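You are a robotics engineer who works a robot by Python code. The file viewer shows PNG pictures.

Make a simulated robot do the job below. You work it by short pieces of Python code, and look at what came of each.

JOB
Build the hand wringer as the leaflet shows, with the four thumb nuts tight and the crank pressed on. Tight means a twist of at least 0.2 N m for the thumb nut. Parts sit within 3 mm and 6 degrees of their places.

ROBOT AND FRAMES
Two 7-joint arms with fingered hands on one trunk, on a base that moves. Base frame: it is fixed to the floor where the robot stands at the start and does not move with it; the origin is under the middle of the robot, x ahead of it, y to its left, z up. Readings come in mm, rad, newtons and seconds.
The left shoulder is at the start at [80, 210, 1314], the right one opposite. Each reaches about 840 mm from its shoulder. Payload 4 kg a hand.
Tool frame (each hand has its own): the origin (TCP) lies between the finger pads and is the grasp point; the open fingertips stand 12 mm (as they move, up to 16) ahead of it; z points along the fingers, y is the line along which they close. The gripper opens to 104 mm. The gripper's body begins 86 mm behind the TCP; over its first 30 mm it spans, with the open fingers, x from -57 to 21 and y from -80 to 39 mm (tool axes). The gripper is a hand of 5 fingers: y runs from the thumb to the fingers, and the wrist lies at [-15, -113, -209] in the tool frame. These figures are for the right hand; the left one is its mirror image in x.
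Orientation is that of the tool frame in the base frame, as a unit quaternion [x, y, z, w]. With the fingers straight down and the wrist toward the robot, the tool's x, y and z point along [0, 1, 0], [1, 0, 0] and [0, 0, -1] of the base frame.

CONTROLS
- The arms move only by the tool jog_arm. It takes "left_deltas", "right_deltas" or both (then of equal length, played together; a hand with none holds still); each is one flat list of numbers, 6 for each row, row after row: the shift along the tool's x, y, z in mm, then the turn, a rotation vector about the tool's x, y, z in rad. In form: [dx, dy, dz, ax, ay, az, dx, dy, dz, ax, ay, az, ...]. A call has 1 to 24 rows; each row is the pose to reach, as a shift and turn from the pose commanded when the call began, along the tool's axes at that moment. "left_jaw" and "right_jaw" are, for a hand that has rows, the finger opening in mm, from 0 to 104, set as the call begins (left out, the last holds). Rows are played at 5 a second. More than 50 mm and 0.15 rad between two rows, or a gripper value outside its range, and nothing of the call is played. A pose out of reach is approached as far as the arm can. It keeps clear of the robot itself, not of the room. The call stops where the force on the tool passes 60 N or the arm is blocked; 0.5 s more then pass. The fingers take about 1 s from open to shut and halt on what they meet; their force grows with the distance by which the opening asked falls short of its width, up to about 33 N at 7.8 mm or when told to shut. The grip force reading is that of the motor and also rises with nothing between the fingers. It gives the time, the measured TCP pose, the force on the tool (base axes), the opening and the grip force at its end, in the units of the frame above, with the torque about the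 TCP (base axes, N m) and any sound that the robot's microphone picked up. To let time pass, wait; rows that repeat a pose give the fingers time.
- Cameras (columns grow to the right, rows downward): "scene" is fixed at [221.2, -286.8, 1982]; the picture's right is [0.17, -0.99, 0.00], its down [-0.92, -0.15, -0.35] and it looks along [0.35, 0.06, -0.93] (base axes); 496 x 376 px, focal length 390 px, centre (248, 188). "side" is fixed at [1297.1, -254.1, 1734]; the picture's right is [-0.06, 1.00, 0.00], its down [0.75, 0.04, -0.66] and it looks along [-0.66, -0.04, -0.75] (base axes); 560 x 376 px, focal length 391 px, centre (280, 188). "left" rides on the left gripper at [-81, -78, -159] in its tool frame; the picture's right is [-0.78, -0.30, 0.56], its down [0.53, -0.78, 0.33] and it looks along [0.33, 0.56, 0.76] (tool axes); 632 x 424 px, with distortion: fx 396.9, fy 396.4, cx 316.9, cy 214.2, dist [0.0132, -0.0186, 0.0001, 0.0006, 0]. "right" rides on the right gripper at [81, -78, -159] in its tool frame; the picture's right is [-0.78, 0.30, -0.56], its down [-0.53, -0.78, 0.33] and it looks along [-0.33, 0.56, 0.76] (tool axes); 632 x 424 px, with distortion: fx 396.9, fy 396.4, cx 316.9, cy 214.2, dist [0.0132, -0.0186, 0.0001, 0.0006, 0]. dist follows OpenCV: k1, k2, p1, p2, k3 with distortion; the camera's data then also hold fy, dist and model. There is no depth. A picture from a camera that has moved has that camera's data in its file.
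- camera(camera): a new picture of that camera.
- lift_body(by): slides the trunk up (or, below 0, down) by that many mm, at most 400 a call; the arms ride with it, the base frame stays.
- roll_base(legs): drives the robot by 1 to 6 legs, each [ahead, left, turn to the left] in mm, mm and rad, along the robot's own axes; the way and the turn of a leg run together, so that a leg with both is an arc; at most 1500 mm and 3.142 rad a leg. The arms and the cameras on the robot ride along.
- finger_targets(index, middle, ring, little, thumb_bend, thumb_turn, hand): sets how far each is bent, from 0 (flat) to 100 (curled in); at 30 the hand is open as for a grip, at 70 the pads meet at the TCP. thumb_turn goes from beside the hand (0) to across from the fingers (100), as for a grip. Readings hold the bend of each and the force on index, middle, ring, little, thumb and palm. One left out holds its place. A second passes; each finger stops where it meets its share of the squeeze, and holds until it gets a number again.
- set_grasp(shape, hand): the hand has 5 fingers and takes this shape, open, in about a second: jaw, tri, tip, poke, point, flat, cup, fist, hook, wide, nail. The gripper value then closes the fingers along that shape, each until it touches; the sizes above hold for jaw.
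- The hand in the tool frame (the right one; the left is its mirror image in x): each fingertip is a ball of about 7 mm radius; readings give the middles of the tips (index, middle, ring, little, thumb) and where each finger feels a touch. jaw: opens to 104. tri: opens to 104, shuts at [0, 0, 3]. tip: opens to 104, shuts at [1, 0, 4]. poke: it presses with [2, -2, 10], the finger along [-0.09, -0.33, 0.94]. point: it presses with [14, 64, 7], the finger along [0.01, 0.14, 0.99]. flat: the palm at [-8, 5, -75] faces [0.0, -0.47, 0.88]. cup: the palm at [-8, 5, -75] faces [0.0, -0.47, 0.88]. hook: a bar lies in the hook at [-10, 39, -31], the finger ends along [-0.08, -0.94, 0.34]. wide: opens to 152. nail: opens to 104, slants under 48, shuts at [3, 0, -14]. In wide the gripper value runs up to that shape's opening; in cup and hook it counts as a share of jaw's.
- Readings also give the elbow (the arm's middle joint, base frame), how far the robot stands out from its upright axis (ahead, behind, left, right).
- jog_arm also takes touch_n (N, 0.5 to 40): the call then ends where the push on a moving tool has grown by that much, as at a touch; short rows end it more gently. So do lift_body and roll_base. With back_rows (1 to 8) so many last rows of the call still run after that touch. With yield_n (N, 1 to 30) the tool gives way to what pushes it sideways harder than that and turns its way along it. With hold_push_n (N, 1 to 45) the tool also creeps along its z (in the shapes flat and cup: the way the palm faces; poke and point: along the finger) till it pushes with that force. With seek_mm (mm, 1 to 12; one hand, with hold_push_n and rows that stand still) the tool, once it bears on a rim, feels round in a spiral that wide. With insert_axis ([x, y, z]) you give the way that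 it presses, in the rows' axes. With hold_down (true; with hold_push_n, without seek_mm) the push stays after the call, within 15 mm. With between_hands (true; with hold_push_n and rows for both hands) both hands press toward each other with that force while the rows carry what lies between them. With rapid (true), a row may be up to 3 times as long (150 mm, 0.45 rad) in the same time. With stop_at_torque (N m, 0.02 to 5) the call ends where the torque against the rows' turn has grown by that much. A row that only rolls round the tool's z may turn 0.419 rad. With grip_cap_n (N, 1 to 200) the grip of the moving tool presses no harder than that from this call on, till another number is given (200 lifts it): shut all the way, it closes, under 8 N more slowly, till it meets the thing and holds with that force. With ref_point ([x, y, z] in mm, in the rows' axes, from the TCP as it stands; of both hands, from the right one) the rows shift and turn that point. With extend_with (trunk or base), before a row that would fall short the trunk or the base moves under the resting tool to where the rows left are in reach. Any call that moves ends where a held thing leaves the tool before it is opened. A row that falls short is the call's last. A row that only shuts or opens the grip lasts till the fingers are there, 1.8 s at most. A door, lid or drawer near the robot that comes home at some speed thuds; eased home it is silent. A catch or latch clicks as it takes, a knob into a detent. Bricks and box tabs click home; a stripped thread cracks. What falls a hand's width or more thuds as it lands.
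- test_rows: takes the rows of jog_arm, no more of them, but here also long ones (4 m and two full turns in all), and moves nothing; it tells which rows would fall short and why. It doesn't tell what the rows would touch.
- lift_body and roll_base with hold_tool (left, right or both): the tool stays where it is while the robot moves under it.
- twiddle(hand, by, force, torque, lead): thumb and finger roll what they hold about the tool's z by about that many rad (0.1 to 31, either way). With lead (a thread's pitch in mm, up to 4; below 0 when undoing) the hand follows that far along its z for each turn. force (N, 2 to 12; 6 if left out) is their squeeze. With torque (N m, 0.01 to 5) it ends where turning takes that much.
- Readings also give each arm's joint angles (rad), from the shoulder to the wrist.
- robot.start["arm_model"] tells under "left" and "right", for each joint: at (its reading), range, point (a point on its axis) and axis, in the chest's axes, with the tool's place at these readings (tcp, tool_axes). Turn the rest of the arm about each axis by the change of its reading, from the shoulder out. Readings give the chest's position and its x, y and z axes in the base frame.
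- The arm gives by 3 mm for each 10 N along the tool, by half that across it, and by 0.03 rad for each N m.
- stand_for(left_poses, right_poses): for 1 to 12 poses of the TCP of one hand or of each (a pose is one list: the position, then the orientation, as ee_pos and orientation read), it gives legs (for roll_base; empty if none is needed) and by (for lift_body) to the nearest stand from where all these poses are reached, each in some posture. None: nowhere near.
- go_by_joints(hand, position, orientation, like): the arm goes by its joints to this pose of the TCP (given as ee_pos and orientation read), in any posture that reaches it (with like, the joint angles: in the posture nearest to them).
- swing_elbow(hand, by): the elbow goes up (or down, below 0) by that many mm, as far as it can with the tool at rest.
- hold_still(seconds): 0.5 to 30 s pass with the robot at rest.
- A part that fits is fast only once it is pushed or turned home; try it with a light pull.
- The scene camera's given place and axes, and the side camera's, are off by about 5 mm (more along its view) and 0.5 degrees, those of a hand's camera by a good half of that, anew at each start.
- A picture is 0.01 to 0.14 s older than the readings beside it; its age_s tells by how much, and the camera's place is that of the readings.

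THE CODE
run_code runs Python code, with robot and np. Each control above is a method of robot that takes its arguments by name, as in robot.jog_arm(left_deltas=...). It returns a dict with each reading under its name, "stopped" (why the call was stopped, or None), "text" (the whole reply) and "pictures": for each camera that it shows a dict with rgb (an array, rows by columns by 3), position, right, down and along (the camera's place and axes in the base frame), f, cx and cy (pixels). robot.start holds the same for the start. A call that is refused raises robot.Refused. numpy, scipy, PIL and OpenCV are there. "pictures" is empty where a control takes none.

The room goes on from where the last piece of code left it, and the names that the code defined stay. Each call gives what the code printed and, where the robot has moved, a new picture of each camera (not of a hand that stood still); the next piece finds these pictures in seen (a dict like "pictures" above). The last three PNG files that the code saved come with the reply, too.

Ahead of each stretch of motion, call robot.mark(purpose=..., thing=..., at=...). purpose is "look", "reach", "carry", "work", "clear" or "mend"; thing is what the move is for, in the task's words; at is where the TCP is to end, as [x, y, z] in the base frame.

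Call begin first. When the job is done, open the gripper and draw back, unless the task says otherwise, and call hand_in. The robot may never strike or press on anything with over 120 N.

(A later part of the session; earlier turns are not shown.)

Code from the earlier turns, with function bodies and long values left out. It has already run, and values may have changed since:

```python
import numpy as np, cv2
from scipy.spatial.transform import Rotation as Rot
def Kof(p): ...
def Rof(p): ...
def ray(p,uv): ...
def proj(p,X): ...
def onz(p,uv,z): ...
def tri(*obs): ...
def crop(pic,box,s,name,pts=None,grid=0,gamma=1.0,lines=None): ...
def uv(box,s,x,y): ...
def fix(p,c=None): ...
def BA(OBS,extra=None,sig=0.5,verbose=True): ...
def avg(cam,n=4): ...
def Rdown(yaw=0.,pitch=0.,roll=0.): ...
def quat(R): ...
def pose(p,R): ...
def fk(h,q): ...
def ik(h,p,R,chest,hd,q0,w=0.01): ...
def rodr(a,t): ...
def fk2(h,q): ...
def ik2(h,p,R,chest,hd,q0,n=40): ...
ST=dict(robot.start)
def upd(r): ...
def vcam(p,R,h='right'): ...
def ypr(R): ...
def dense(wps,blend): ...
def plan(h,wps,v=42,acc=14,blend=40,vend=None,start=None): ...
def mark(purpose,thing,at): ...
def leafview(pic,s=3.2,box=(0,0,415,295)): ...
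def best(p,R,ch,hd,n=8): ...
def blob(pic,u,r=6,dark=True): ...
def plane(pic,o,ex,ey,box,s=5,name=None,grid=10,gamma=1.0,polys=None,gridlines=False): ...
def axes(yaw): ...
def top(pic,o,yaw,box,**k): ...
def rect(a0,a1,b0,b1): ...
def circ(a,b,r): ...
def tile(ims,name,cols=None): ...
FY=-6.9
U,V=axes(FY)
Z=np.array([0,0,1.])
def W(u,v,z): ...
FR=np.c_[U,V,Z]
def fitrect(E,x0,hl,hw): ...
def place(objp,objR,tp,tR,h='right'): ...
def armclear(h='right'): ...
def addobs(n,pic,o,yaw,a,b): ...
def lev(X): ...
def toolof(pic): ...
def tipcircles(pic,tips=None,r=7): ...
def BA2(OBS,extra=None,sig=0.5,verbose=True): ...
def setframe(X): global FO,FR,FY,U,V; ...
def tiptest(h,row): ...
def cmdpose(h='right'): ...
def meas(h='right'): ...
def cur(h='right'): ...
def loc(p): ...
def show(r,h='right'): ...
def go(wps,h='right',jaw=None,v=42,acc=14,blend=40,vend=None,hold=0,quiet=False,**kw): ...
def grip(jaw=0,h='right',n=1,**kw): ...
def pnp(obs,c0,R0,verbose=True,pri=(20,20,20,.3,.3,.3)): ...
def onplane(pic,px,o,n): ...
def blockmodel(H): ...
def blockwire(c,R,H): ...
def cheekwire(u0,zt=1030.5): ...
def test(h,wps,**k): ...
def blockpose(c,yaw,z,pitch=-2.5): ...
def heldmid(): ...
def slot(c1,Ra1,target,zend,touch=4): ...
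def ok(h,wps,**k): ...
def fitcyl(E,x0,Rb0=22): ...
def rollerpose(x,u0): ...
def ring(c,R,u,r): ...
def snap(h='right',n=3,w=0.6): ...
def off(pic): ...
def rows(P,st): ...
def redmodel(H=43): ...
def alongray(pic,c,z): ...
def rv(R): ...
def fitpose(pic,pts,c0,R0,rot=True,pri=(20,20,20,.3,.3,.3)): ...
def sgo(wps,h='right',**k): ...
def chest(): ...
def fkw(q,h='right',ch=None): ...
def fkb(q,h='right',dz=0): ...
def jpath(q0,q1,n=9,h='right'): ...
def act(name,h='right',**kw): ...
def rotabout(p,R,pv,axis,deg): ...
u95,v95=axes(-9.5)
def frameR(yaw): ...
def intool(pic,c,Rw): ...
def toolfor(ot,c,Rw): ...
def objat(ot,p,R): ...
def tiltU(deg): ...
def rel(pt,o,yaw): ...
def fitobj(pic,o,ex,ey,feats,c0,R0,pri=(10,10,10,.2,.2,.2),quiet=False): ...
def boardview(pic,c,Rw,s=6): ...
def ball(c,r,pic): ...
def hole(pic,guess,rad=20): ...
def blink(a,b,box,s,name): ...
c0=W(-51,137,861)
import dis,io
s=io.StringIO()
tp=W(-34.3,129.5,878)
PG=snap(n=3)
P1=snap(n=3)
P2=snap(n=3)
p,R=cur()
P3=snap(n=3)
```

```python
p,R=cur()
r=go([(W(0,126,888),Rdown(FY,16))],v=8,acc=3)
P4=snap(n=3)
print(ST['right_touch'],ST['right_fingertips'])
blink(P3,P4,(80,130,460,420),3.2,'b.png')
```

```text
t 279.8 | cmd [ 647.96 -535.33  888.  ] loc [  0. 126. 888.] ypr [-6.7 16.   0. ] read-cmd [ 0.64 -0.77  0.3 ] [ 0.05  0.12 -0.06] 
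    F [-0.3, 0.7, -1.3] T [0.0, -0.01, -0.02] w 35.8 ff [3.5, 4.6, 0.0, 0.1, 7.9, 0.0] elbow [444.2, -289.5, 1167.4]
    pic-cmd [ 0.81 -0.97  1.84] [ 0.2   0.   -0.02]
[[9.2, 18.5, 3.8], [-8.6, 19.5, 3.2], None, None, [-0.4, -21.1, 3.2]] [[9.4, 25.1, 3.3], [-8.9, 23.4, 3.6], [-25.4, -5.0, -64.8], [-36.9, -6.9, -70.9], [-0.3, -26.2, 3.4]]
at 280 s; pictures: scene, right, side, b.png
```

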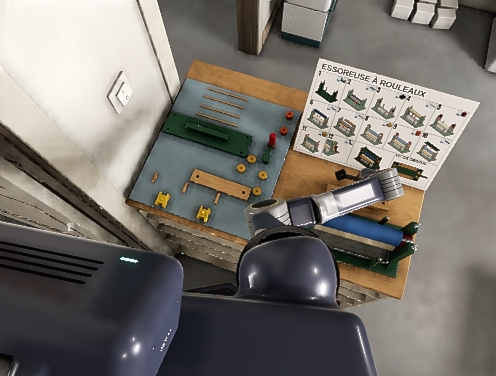

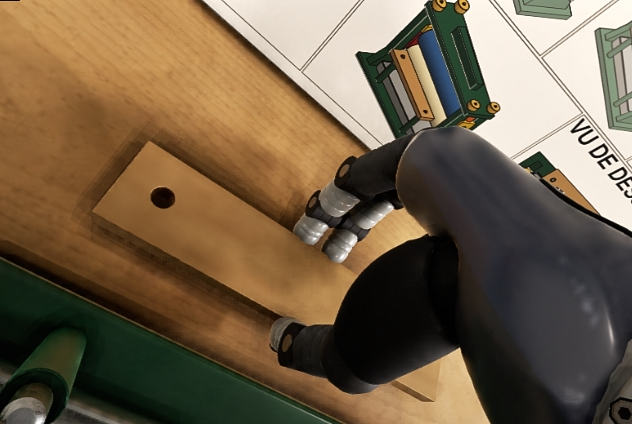

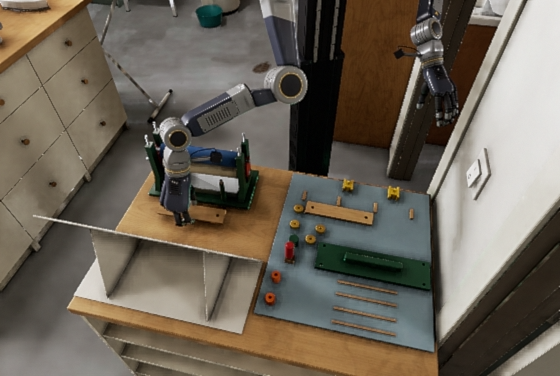

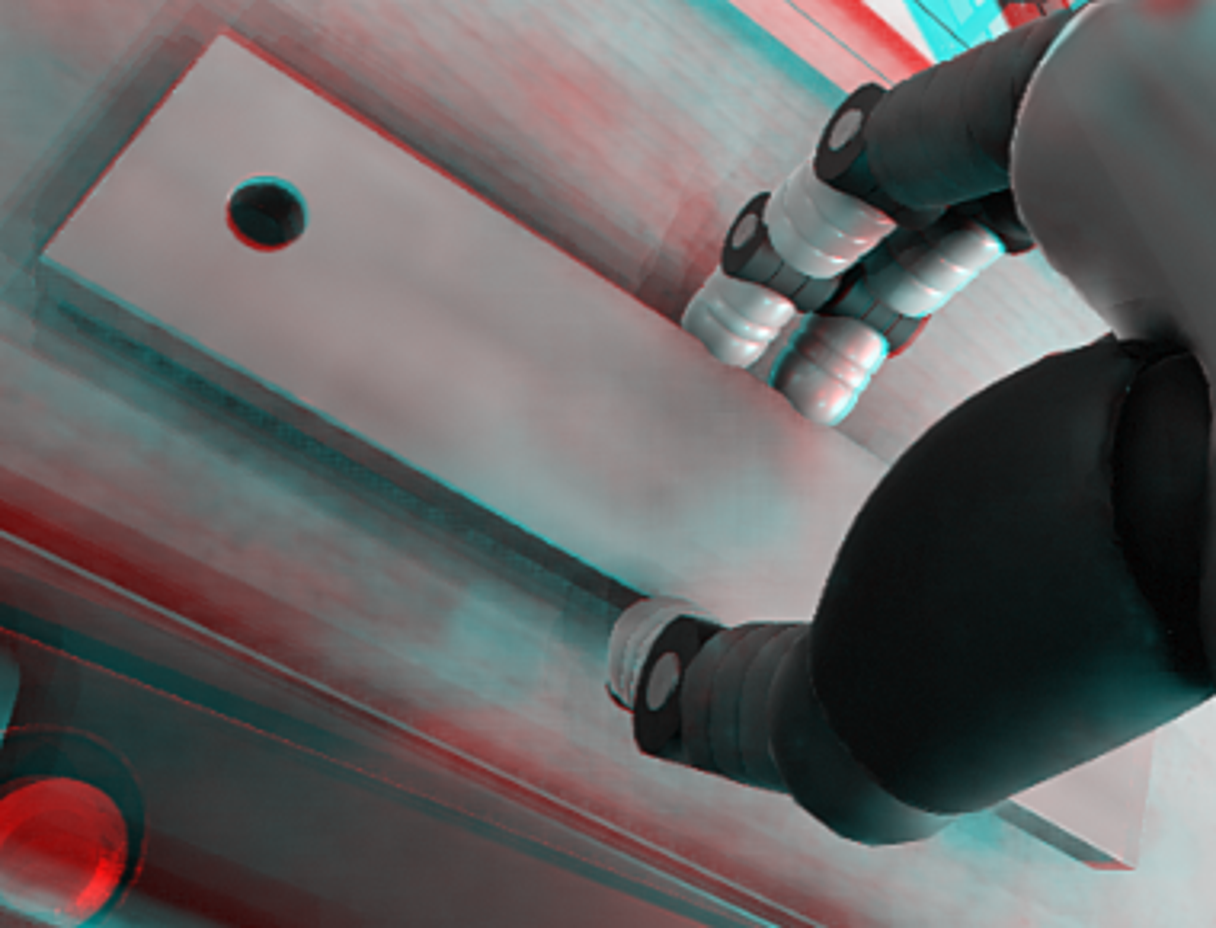

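```python
p,R=toolof(P4)
cg=p+R@np.array([0,0,10.8]); Rg=R@np.array([[-1,0,0],[0,1,0],[0,0,-1.]])
tile([plane(P4,cg+10*Rg[:,2],Rg[:,0],Rg[:,1],(-105,105,-40,35),s=9,grid=5,gamma=0.7,polys=[rect(-92.8,92.8,-20,20),circ(-75,0,4.9)])],'a.png')
```

```text
at 280 s; pictures: a.png
```

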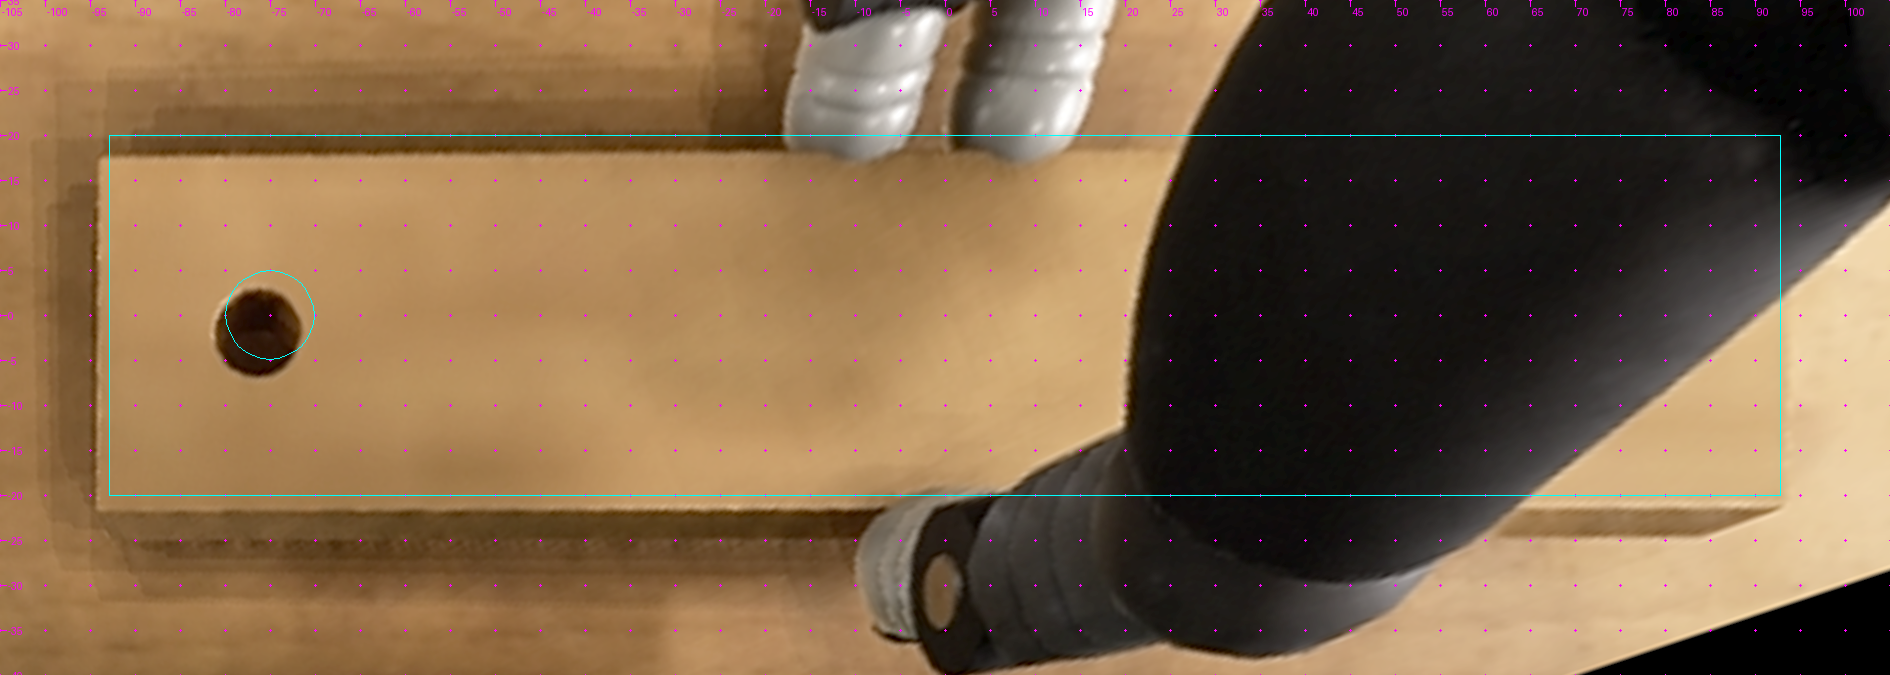

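```python
fe=[(-76.3,-1.9,-75,0,10),(-94.2,17.8,-92.8,20,10),(-94.3,-21.7,-92.8,-20,10),(-30,18.1,None,20,10),(25,18.3,None,20,10),(-15,-21.6,None,-20,10),(92.8,-21.3,92.8,-20,10),(-15,-24.8,None,-20,0),(84,-24.6,92.8,-20,0)]
cb,Rb=fitobj(P4,cg+10*Rg[:,2],Rg[:,0],Rg[:,1],fe,cg,Rg,pri=(3,3,1.5,.03,.03,.05))
OT=intool(P4,cb,Rb); print(OT[0],loc(cb),rv(Rb))
p,R=cur()
pa=W(0,57.7,966)-R@OT[0]; print(loc(pa))
r=go([(np.r_[p[:2],940]-6*V,R,25),(pa+36*V,R)],v=16,acc=5)
P5=snap(n=4)
print(ST['right_touch'],ST['right_fingertips'])
blink(P4,P5,(80,130,460,420),3.2,'b.png')
tile([top(P5,W(0,0,960.4),FY,(-110,110,10,125),s=8,grid=5,gamma=0.7,polys=[circ(a,57.7,4) for a in(-75,75)])],'a.png')
```

```text
res [ 0.2  0.  -0.3  0.2 -0.1 -0.  -0.1 -0.3 -0.1 -0.6 -0.1  0.2  0.7  0.2]
[ 1.31 -1.51 10.89] [ -0.8  122.1  879.05] [-16.33  -1.27  -0.16]
[  1.31  62.15 976.06]
t 282.0 | cmd [ 620.14 -533.4   976.06] loc [  1.31  98.15 976.06] ypr [-6.7 16.   0. ] read-cmd [-0.24  0.1  -0.46] [-0.04  0.04 -0.05] 
    F [0.9, 0.0, 0.0] T [-0.01, -0.01, 0.02] w 35.2 ff [3.7, 3.9, 0.0, 0.0, 7.5, 0.0] elbow [441.9, -269.1, 1166.0]
    pic-cmd [-0.5   0.39  0.88] [ 0.08 -0.07  0.08]
[[8.5, 20.6, 4.4], [-9.2, 18.9, 3.6], None, None, [-0.4, -19.7, 3.5]] [[9.4, 25.1, 3.3], [-9.1, 24.6, 3.4], [-25.4, -5.0, -64.8], [-36.9, -6.9, -70.9], [-0.3, -26.2, 3.4]]
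at 282 s; pictures: scene, right, side, b.png, a.png
```

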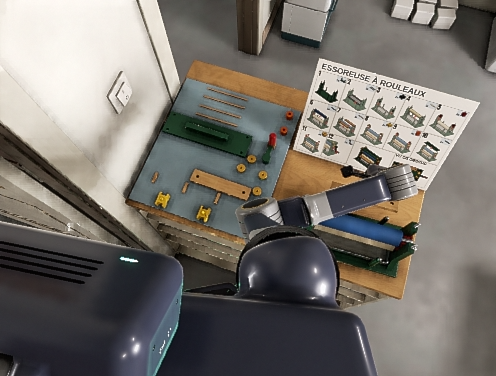

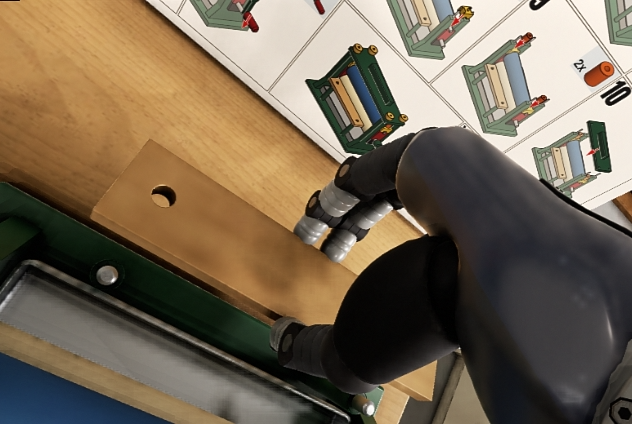

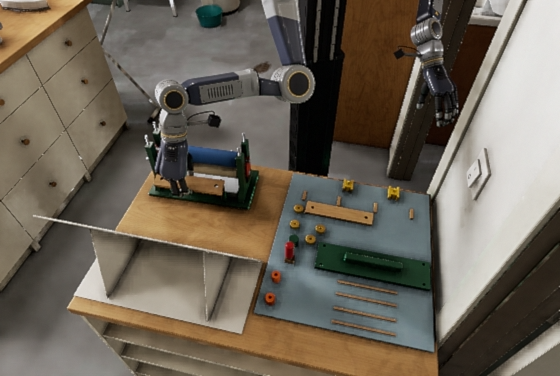

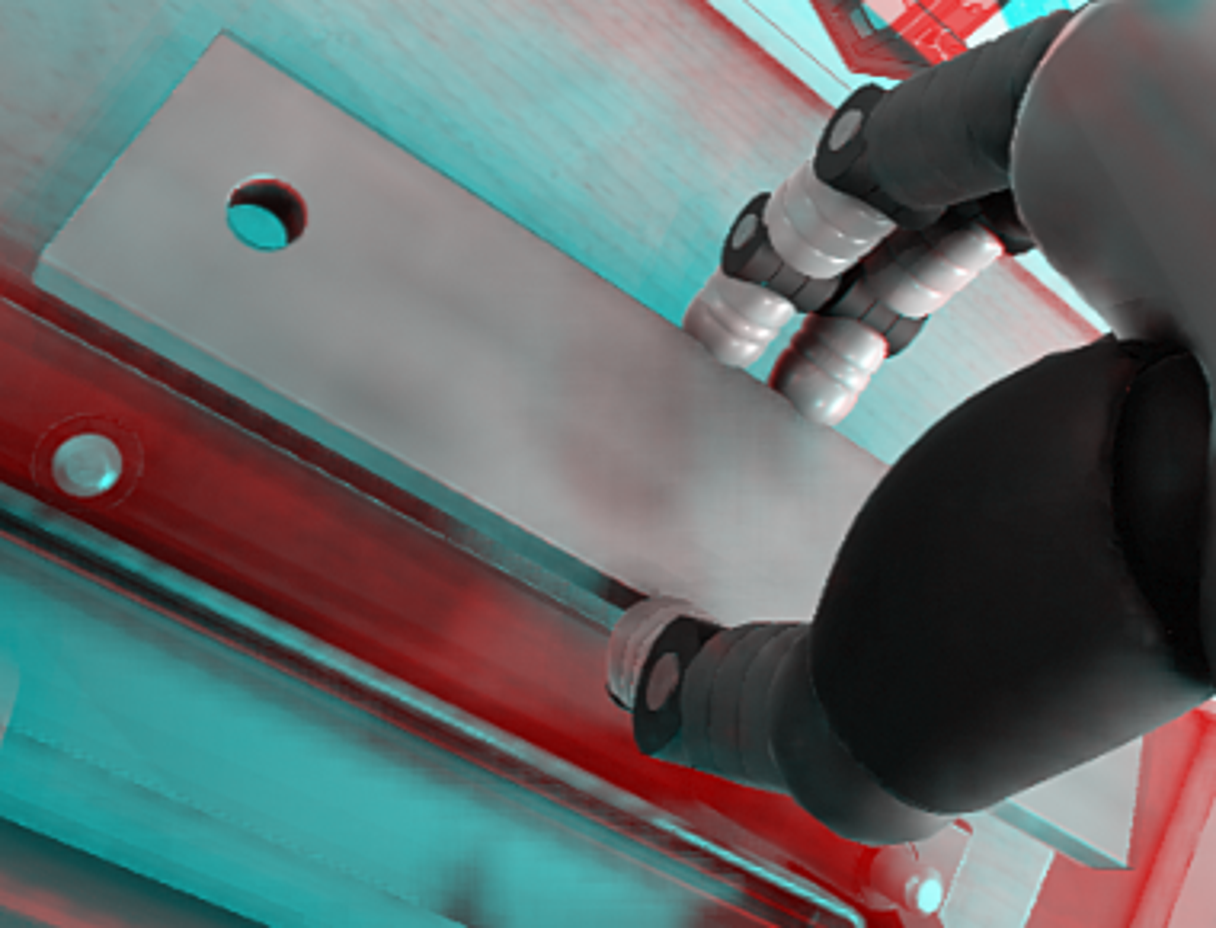

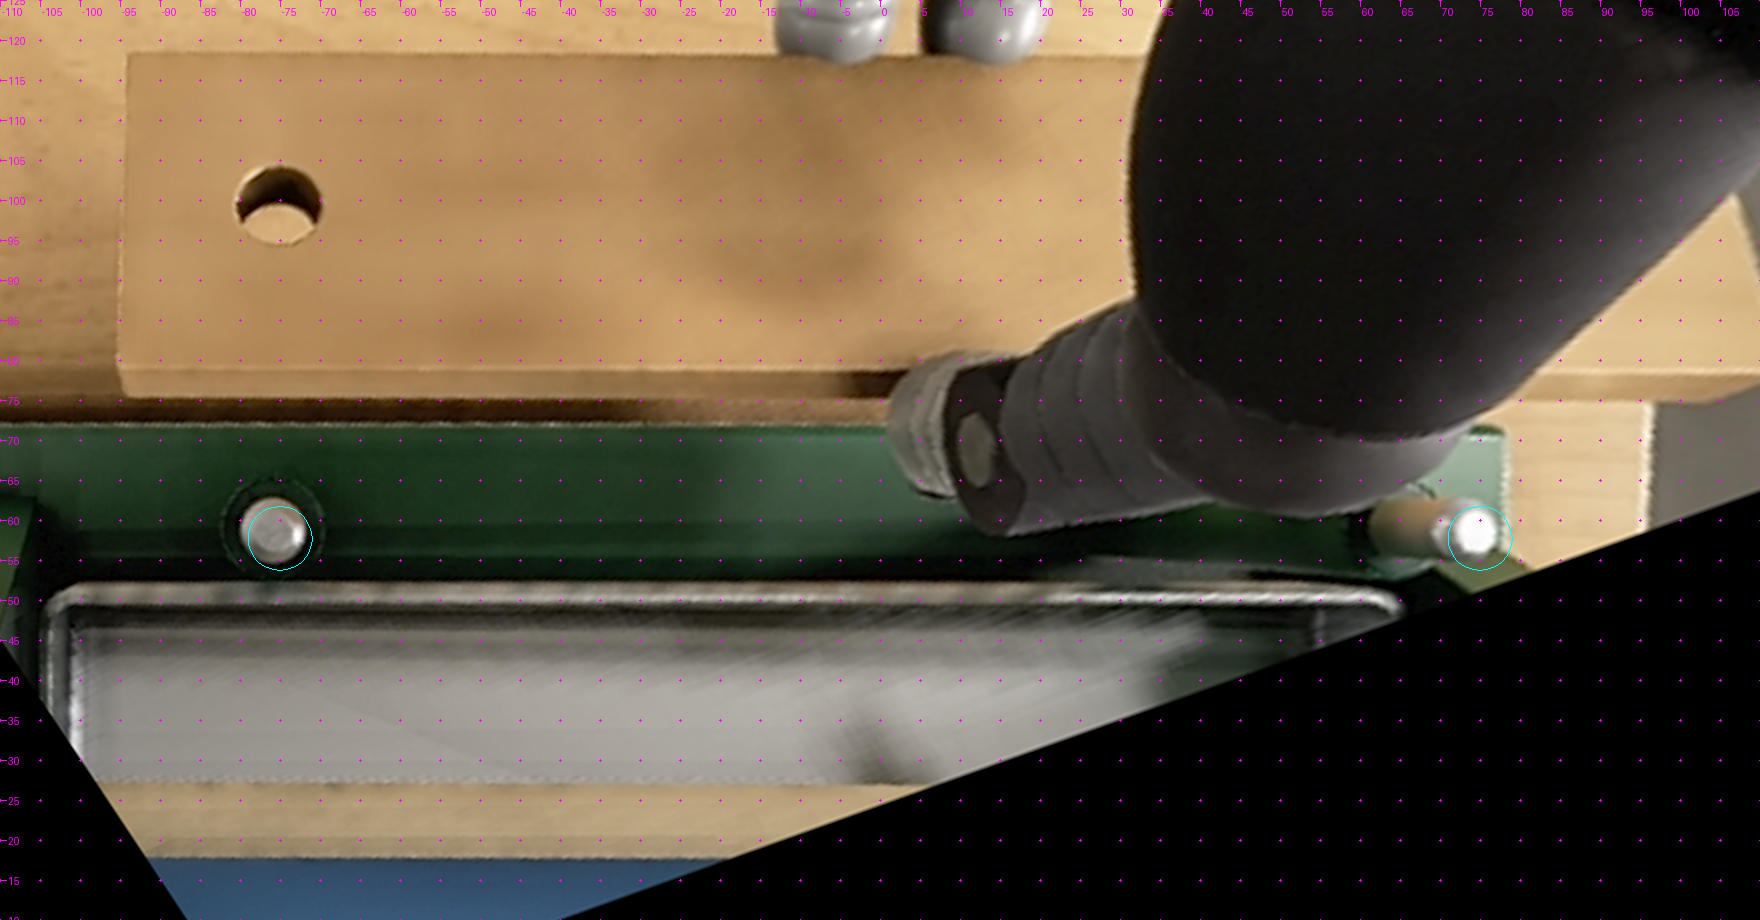

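```python
p,R=cur()
pt=p-35.4*V-0.6*U-1.5*Z
r=go([(pt,R)],v=5,acc=3,touch_n=3)
P6=snap(n=4)
print(ST['right_touch'],ST['right_fingertips'])
tile([top(P6,W(0,0,960.4),FY,(-110,110,-10,95),s=8,grid=5,gamma=0.7,polys=[circ(a,57.7,4) for a in(-75,75)]),top(P6,W(-75,57.7,960.4),FY,(-12,12,-10,14),s=25,grid=5,gamma=0.7)],'a.png',cols=1)
print(loc(fix(P6)['position']))
```

```text
t 284.1 | cmd [ 585.05 -528.71  974.56] loc [  0.71  62.75 974.56] ypr [-6.7 16.   0. ] read-cmd [ 0.05 -0.29  0.54] [ 0.05  0.12 -0.06] 
    F [-0.1, -0.2, -0.7] T [0.01, 0.01, -0.02] w 35.2 ff [3.5, 4.1, 0.0, 0.1, 7.4, 0.0] elbow [416.6, -264.0, 1156.9]
    pic-cmd [ 0.07 -0.81  0.97] [ 0.15 -0.03  0.07]
[[9.3, 19.2, 3.9], [-9.0, 20.1, 4.2], None, None, [-1.3, -21.1, 2.8]] [[9.2, 24.0, 4.2], [-9.1, 24.6, 3.4], [-25.4, -5.0, -64.8], [-36.9, -6.9, -70.9], [-1.3, -26.2, 3.1]]
[ -76.85   28.75 1148.06]
at 284 s; pictures: scene, right, side, a.png
```

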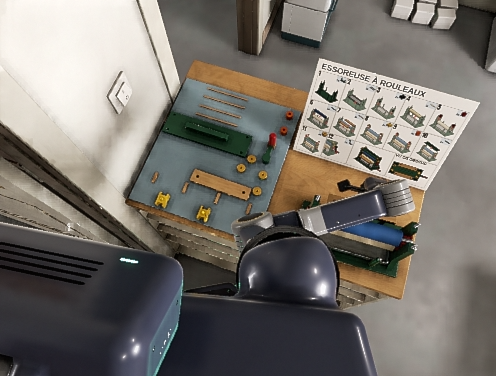

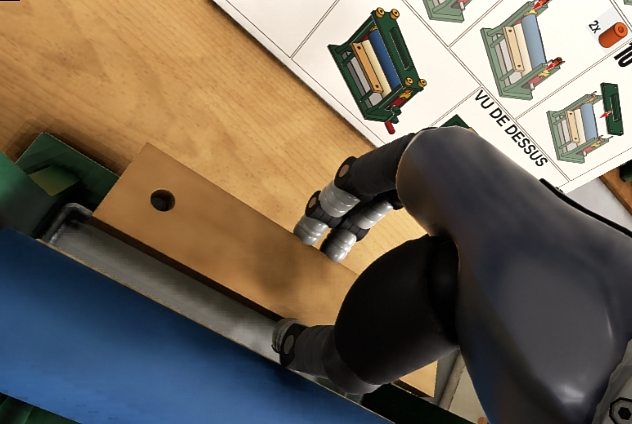

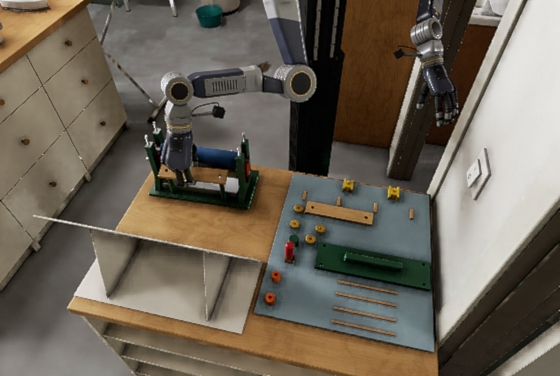

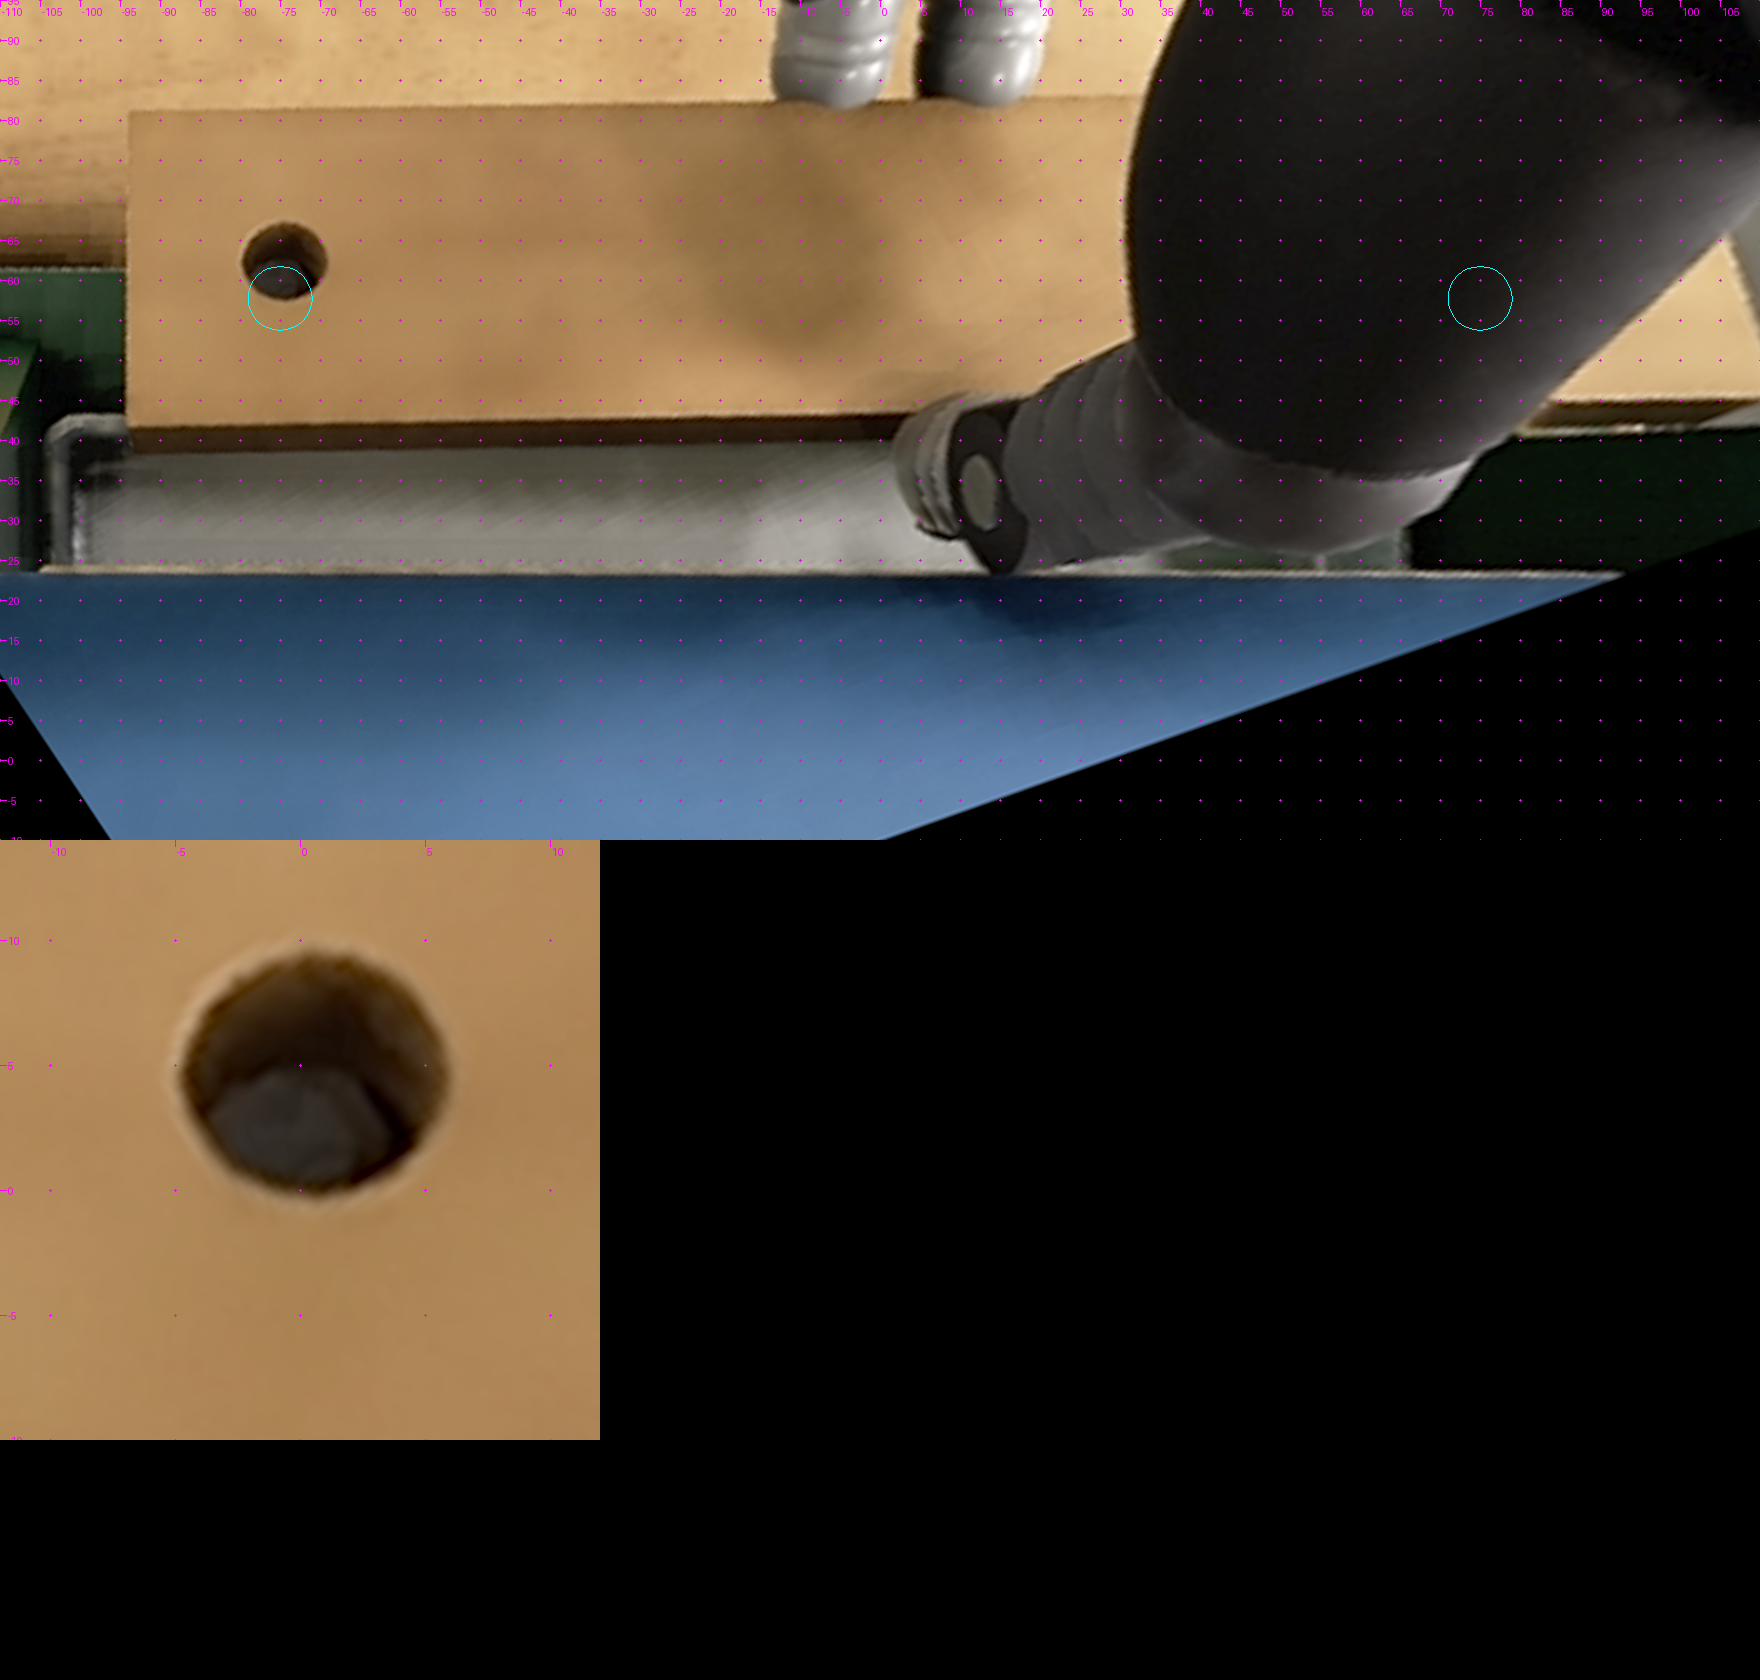

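```python
p,R=cur()
R2=Rot.from_rotvec(np.radians(-1.0)*Z).as_matrix()@R
pt=p-0.7*U+0.2*V
r=go([(pt-1*Z,R2,1),(pt-9.5*Z+0.3*V,R2)],v=3,acc=2,touch_n=3)
P7=snap(n=4)
print(ST['right_touch'],ST['right_fingertips'])
tile([top(P7,W(0,0,960.4),FY,(-110,110,-10,95),s=8,grid=5,gamma=0.7,polys=[circ(a,57.7,4) for a in(-75,75)])],'a.png',cols=1)
tile([top(P7,W(-75,57.7,960.4),FY,(-12,12,-10,14),s=25,grid=5,gamma=0.7)],'b.png')
sd=avg('side',4); crop(sd,(140,140,260,210),10,'c.png',gamma=0.7)
```

```text
t 285.6 | cmd [ 585.63 -528.07  965.06] loc [  0.01  63.25 965.06] ypr [-7.7 16.   0. ] read-cmd [-0.43  0.47 -0.56] [0.11 0.13 0.19] 
    F [-0.9, -0.4, -0.1] T [0.04, -0.02, 0.04] w 35.5 ff [3.4, 4.2, 0.0, 0.0, 7.5, 0.0] elbow [411.8, -265.2, 1158.4]
    pic-cmd [-1.42  0.45  0.19] [0.22 0.15 0.22]
[[9.2, 18.8, 4.2], [-8.8, 19.3, 4.2], None, None, [-0.2, -20.9, 3.0]] [[9.2, 24.0, 4.2], [-8.1, 23.8, 4.7], [-25.4, -5.0, -64.8], [-36.9, -6.9, -70.9], [-0.2, -26.3, 2.7]]
at 286 s; pictures: scene, right, side, a.png, b.png, c.png
```

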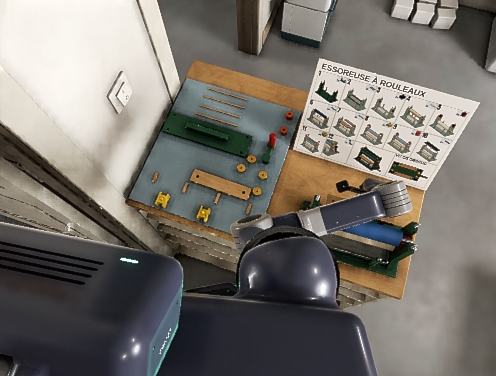

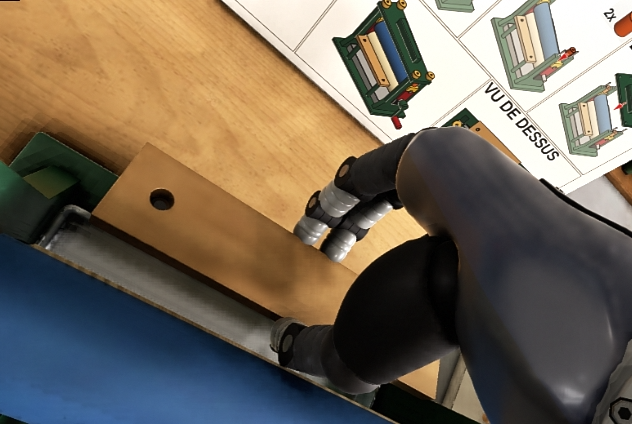

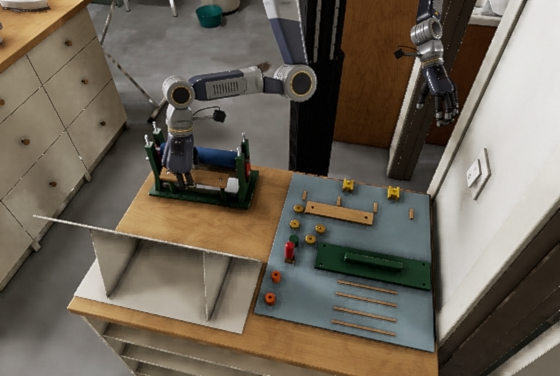

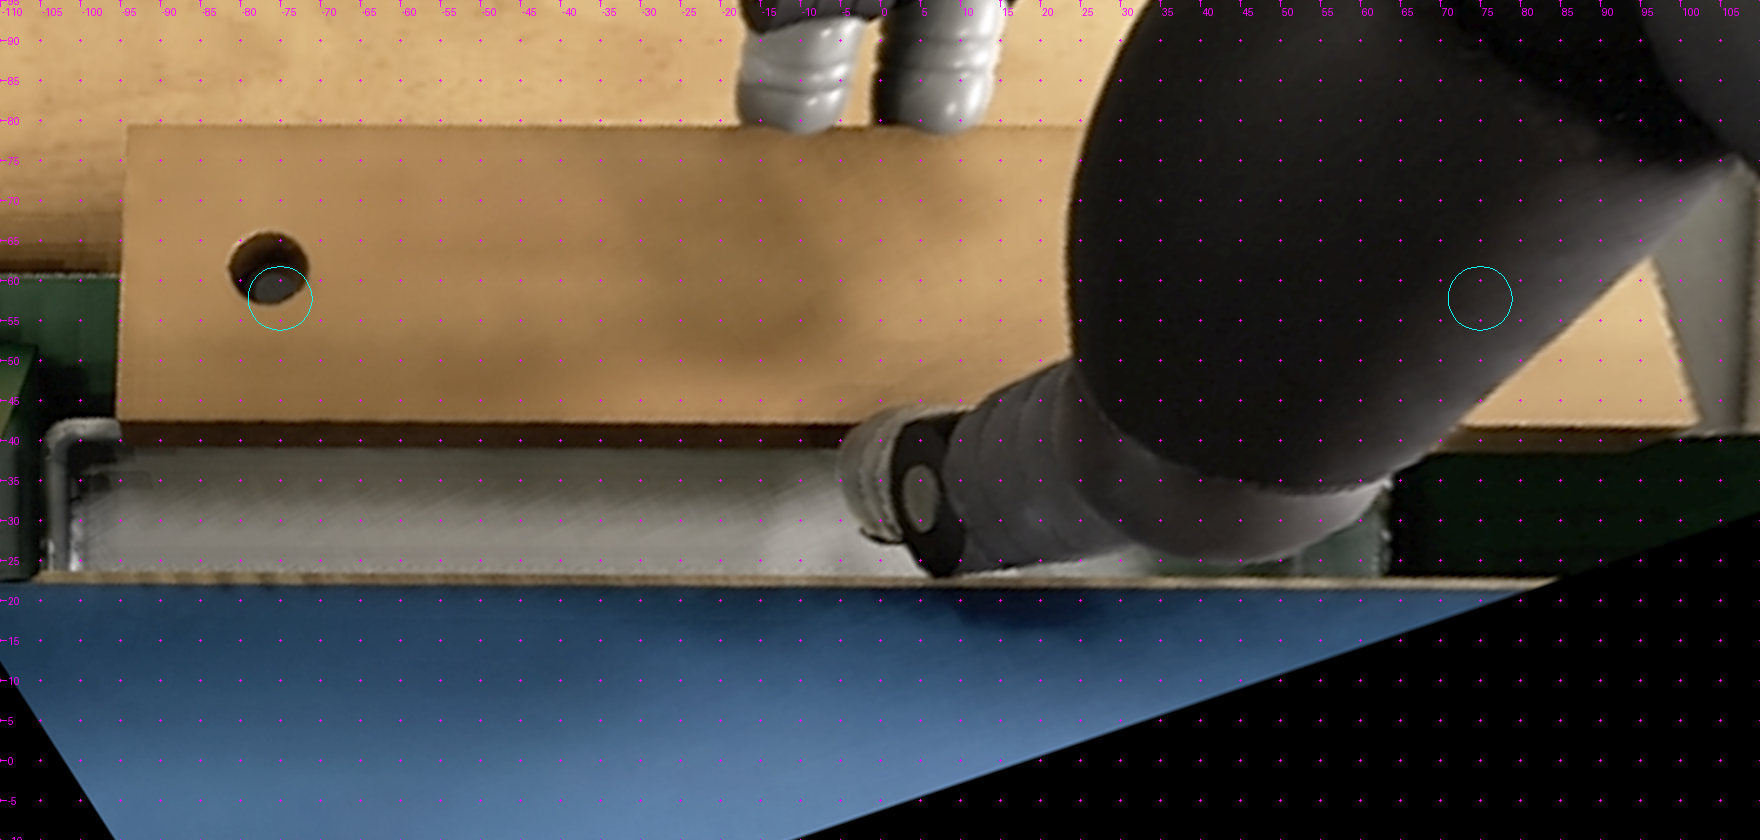

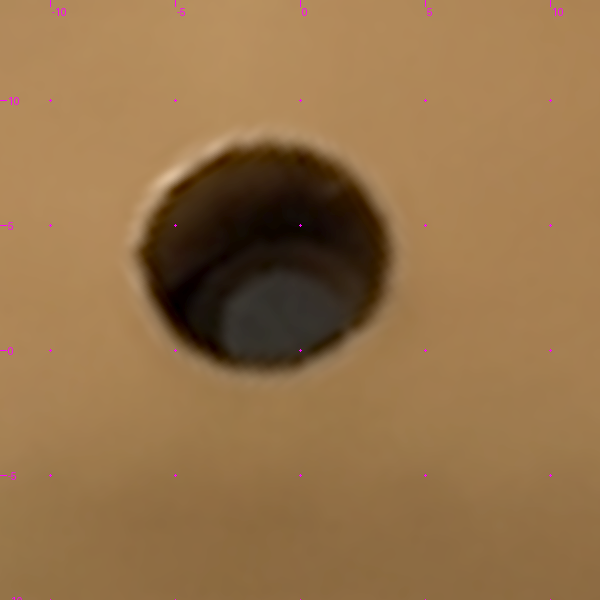

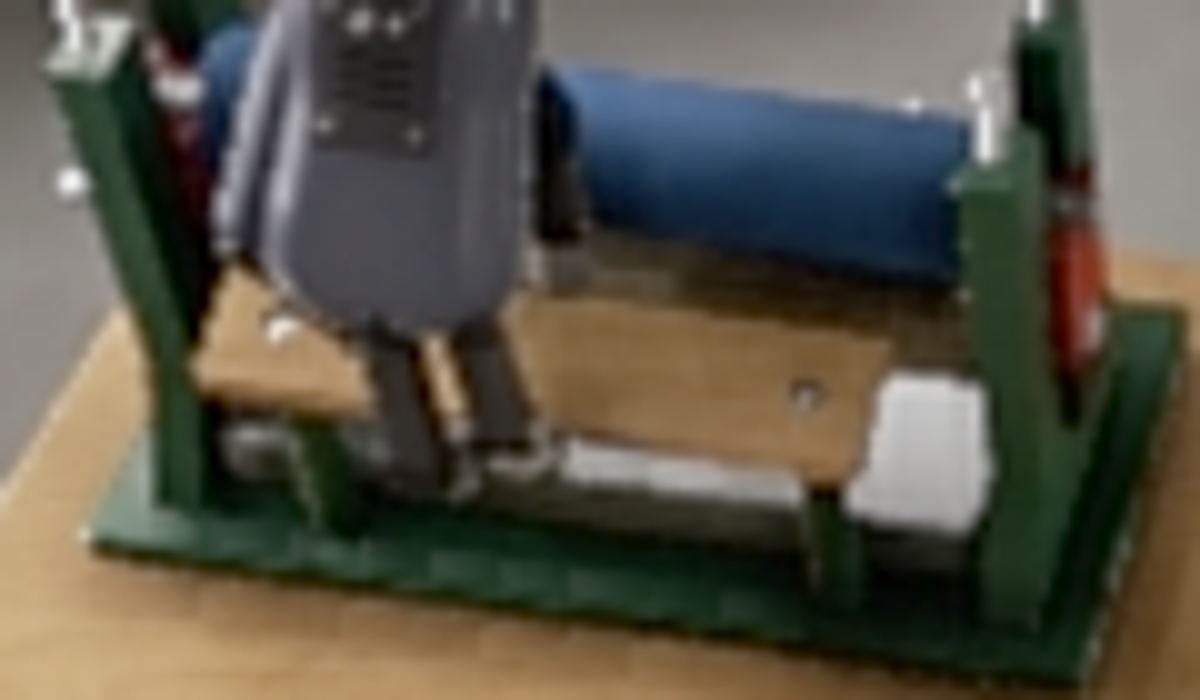

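```python
p,R=cur()
mark('clear','board',list(p+45*Z+20*V))
grip(45)
P8=snap(n=3)
tile([top(P8,W(0,0,960.4),FY,(-110,110,-10,95),s=8,grid=5,gamma=0.7,polys=[circ(a,57.7,4) for a in(-75,75)]+[rect(-92.8,92.8,37.7,77.7)])],'a.png',cols=1)
```

```text
t 286.9 | cmd [ 585.63 -528.07  965.06] loc [  0.01  63.25 965.06] ypr [-7.7 16.   0. ] read-cmd [-0.03  0.57 -0.16] [0.01 0.21 0.04] 
    F [1.2, -0.9, 0.2] T [0.0, 0.03, 0.02] w 43.5 ff [0.1, 0.0, 0.0, 0.1, 1.2, 0.1] elbow [412.4, -265.0, 1156.6]
    tips [[8.6, 29.6, 3.9], [-9.0, 28.9, 3.7], [-25.0, -6.8, -61.1], [-37.0, -7.2, -67.3], [0.0, -29.5, 2.6]] [53.0, 53.0, 99.0, 100.0, 53.0, 100.0]
    pic-cmd [ 0.53 -0.24  0.69] [0.17 0.11 0.17]
at 287 s; pictures: scene, right, side, a.png
```

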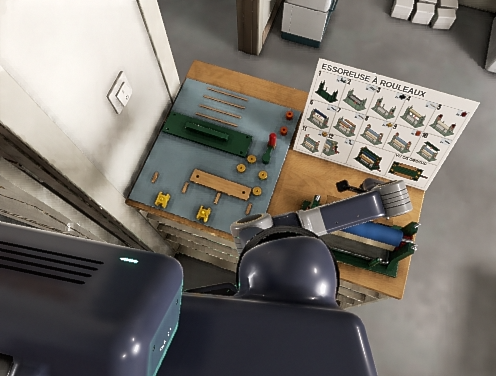

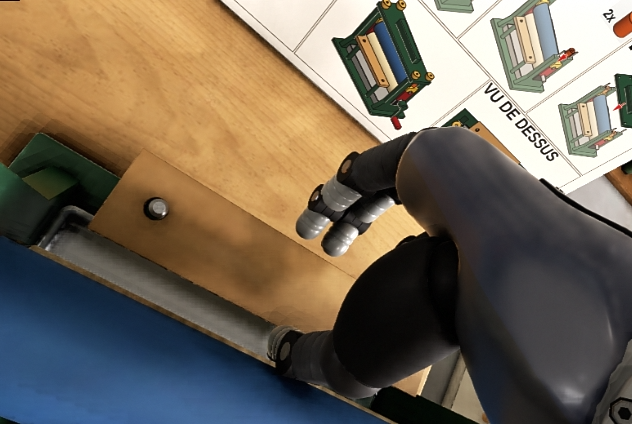

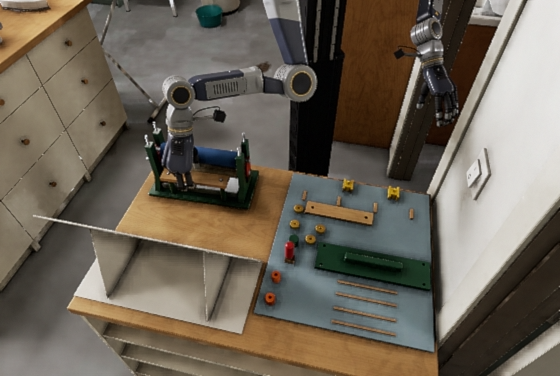

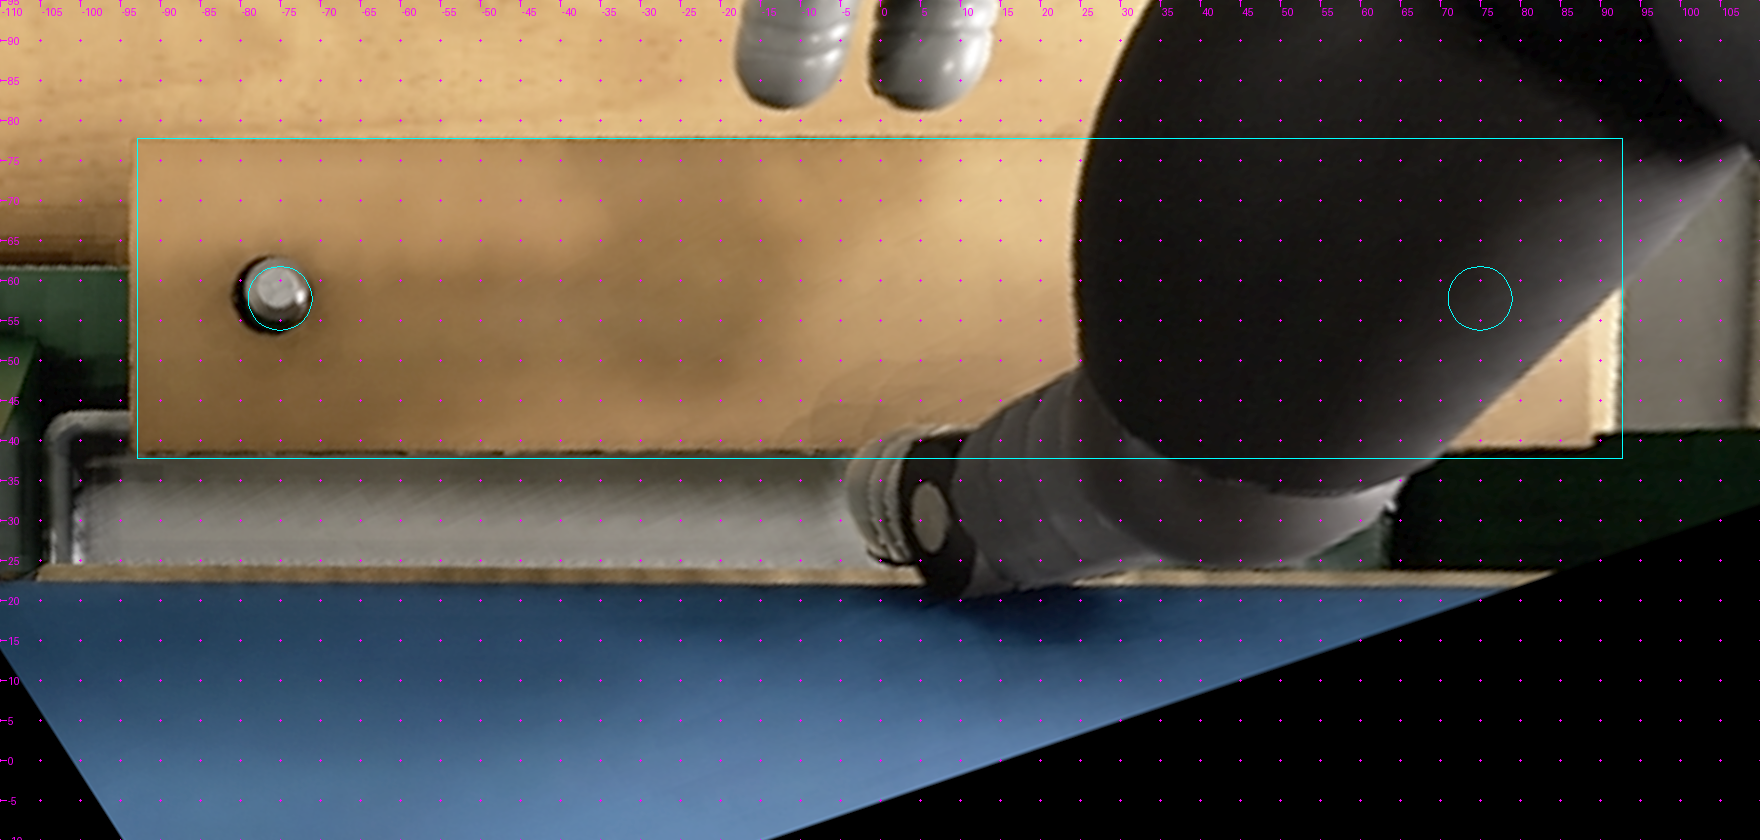

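```python
p,R=cur()
go([(p+8*Z+7*V,R,4),(p+45*Z+28*V,R)],v=14,acc=6,vend=12,quiet=True)
o=np.array([620,-130,880.6])
cD=o-4.7*u95+0.2*v95; cD[2]=880
uD,vD=axes(-10.8)
RD=Rdown(169.2,0)
tpD=cD-17*uD; tpD[2]=882
for zz in (915,882):
  for w1 in (W(-150,115,1060),W(-120,120,1085)):
    wps=[(w1,Rdown(45,5),50),([630,-230,1030],Rdown(120),50),(np.r_[tpD[:2],960],Rdown(162),20),(np.r_[tpD[:2],zz],RD)]
    print(ok('right',wps))
```

```text
(25, 'every row is in reach')
(25, 'every row is in reach')
(26, 'every row is in reach')
(26, 'every row is in reach')
at 288 s; pictures: scene, right, side
```

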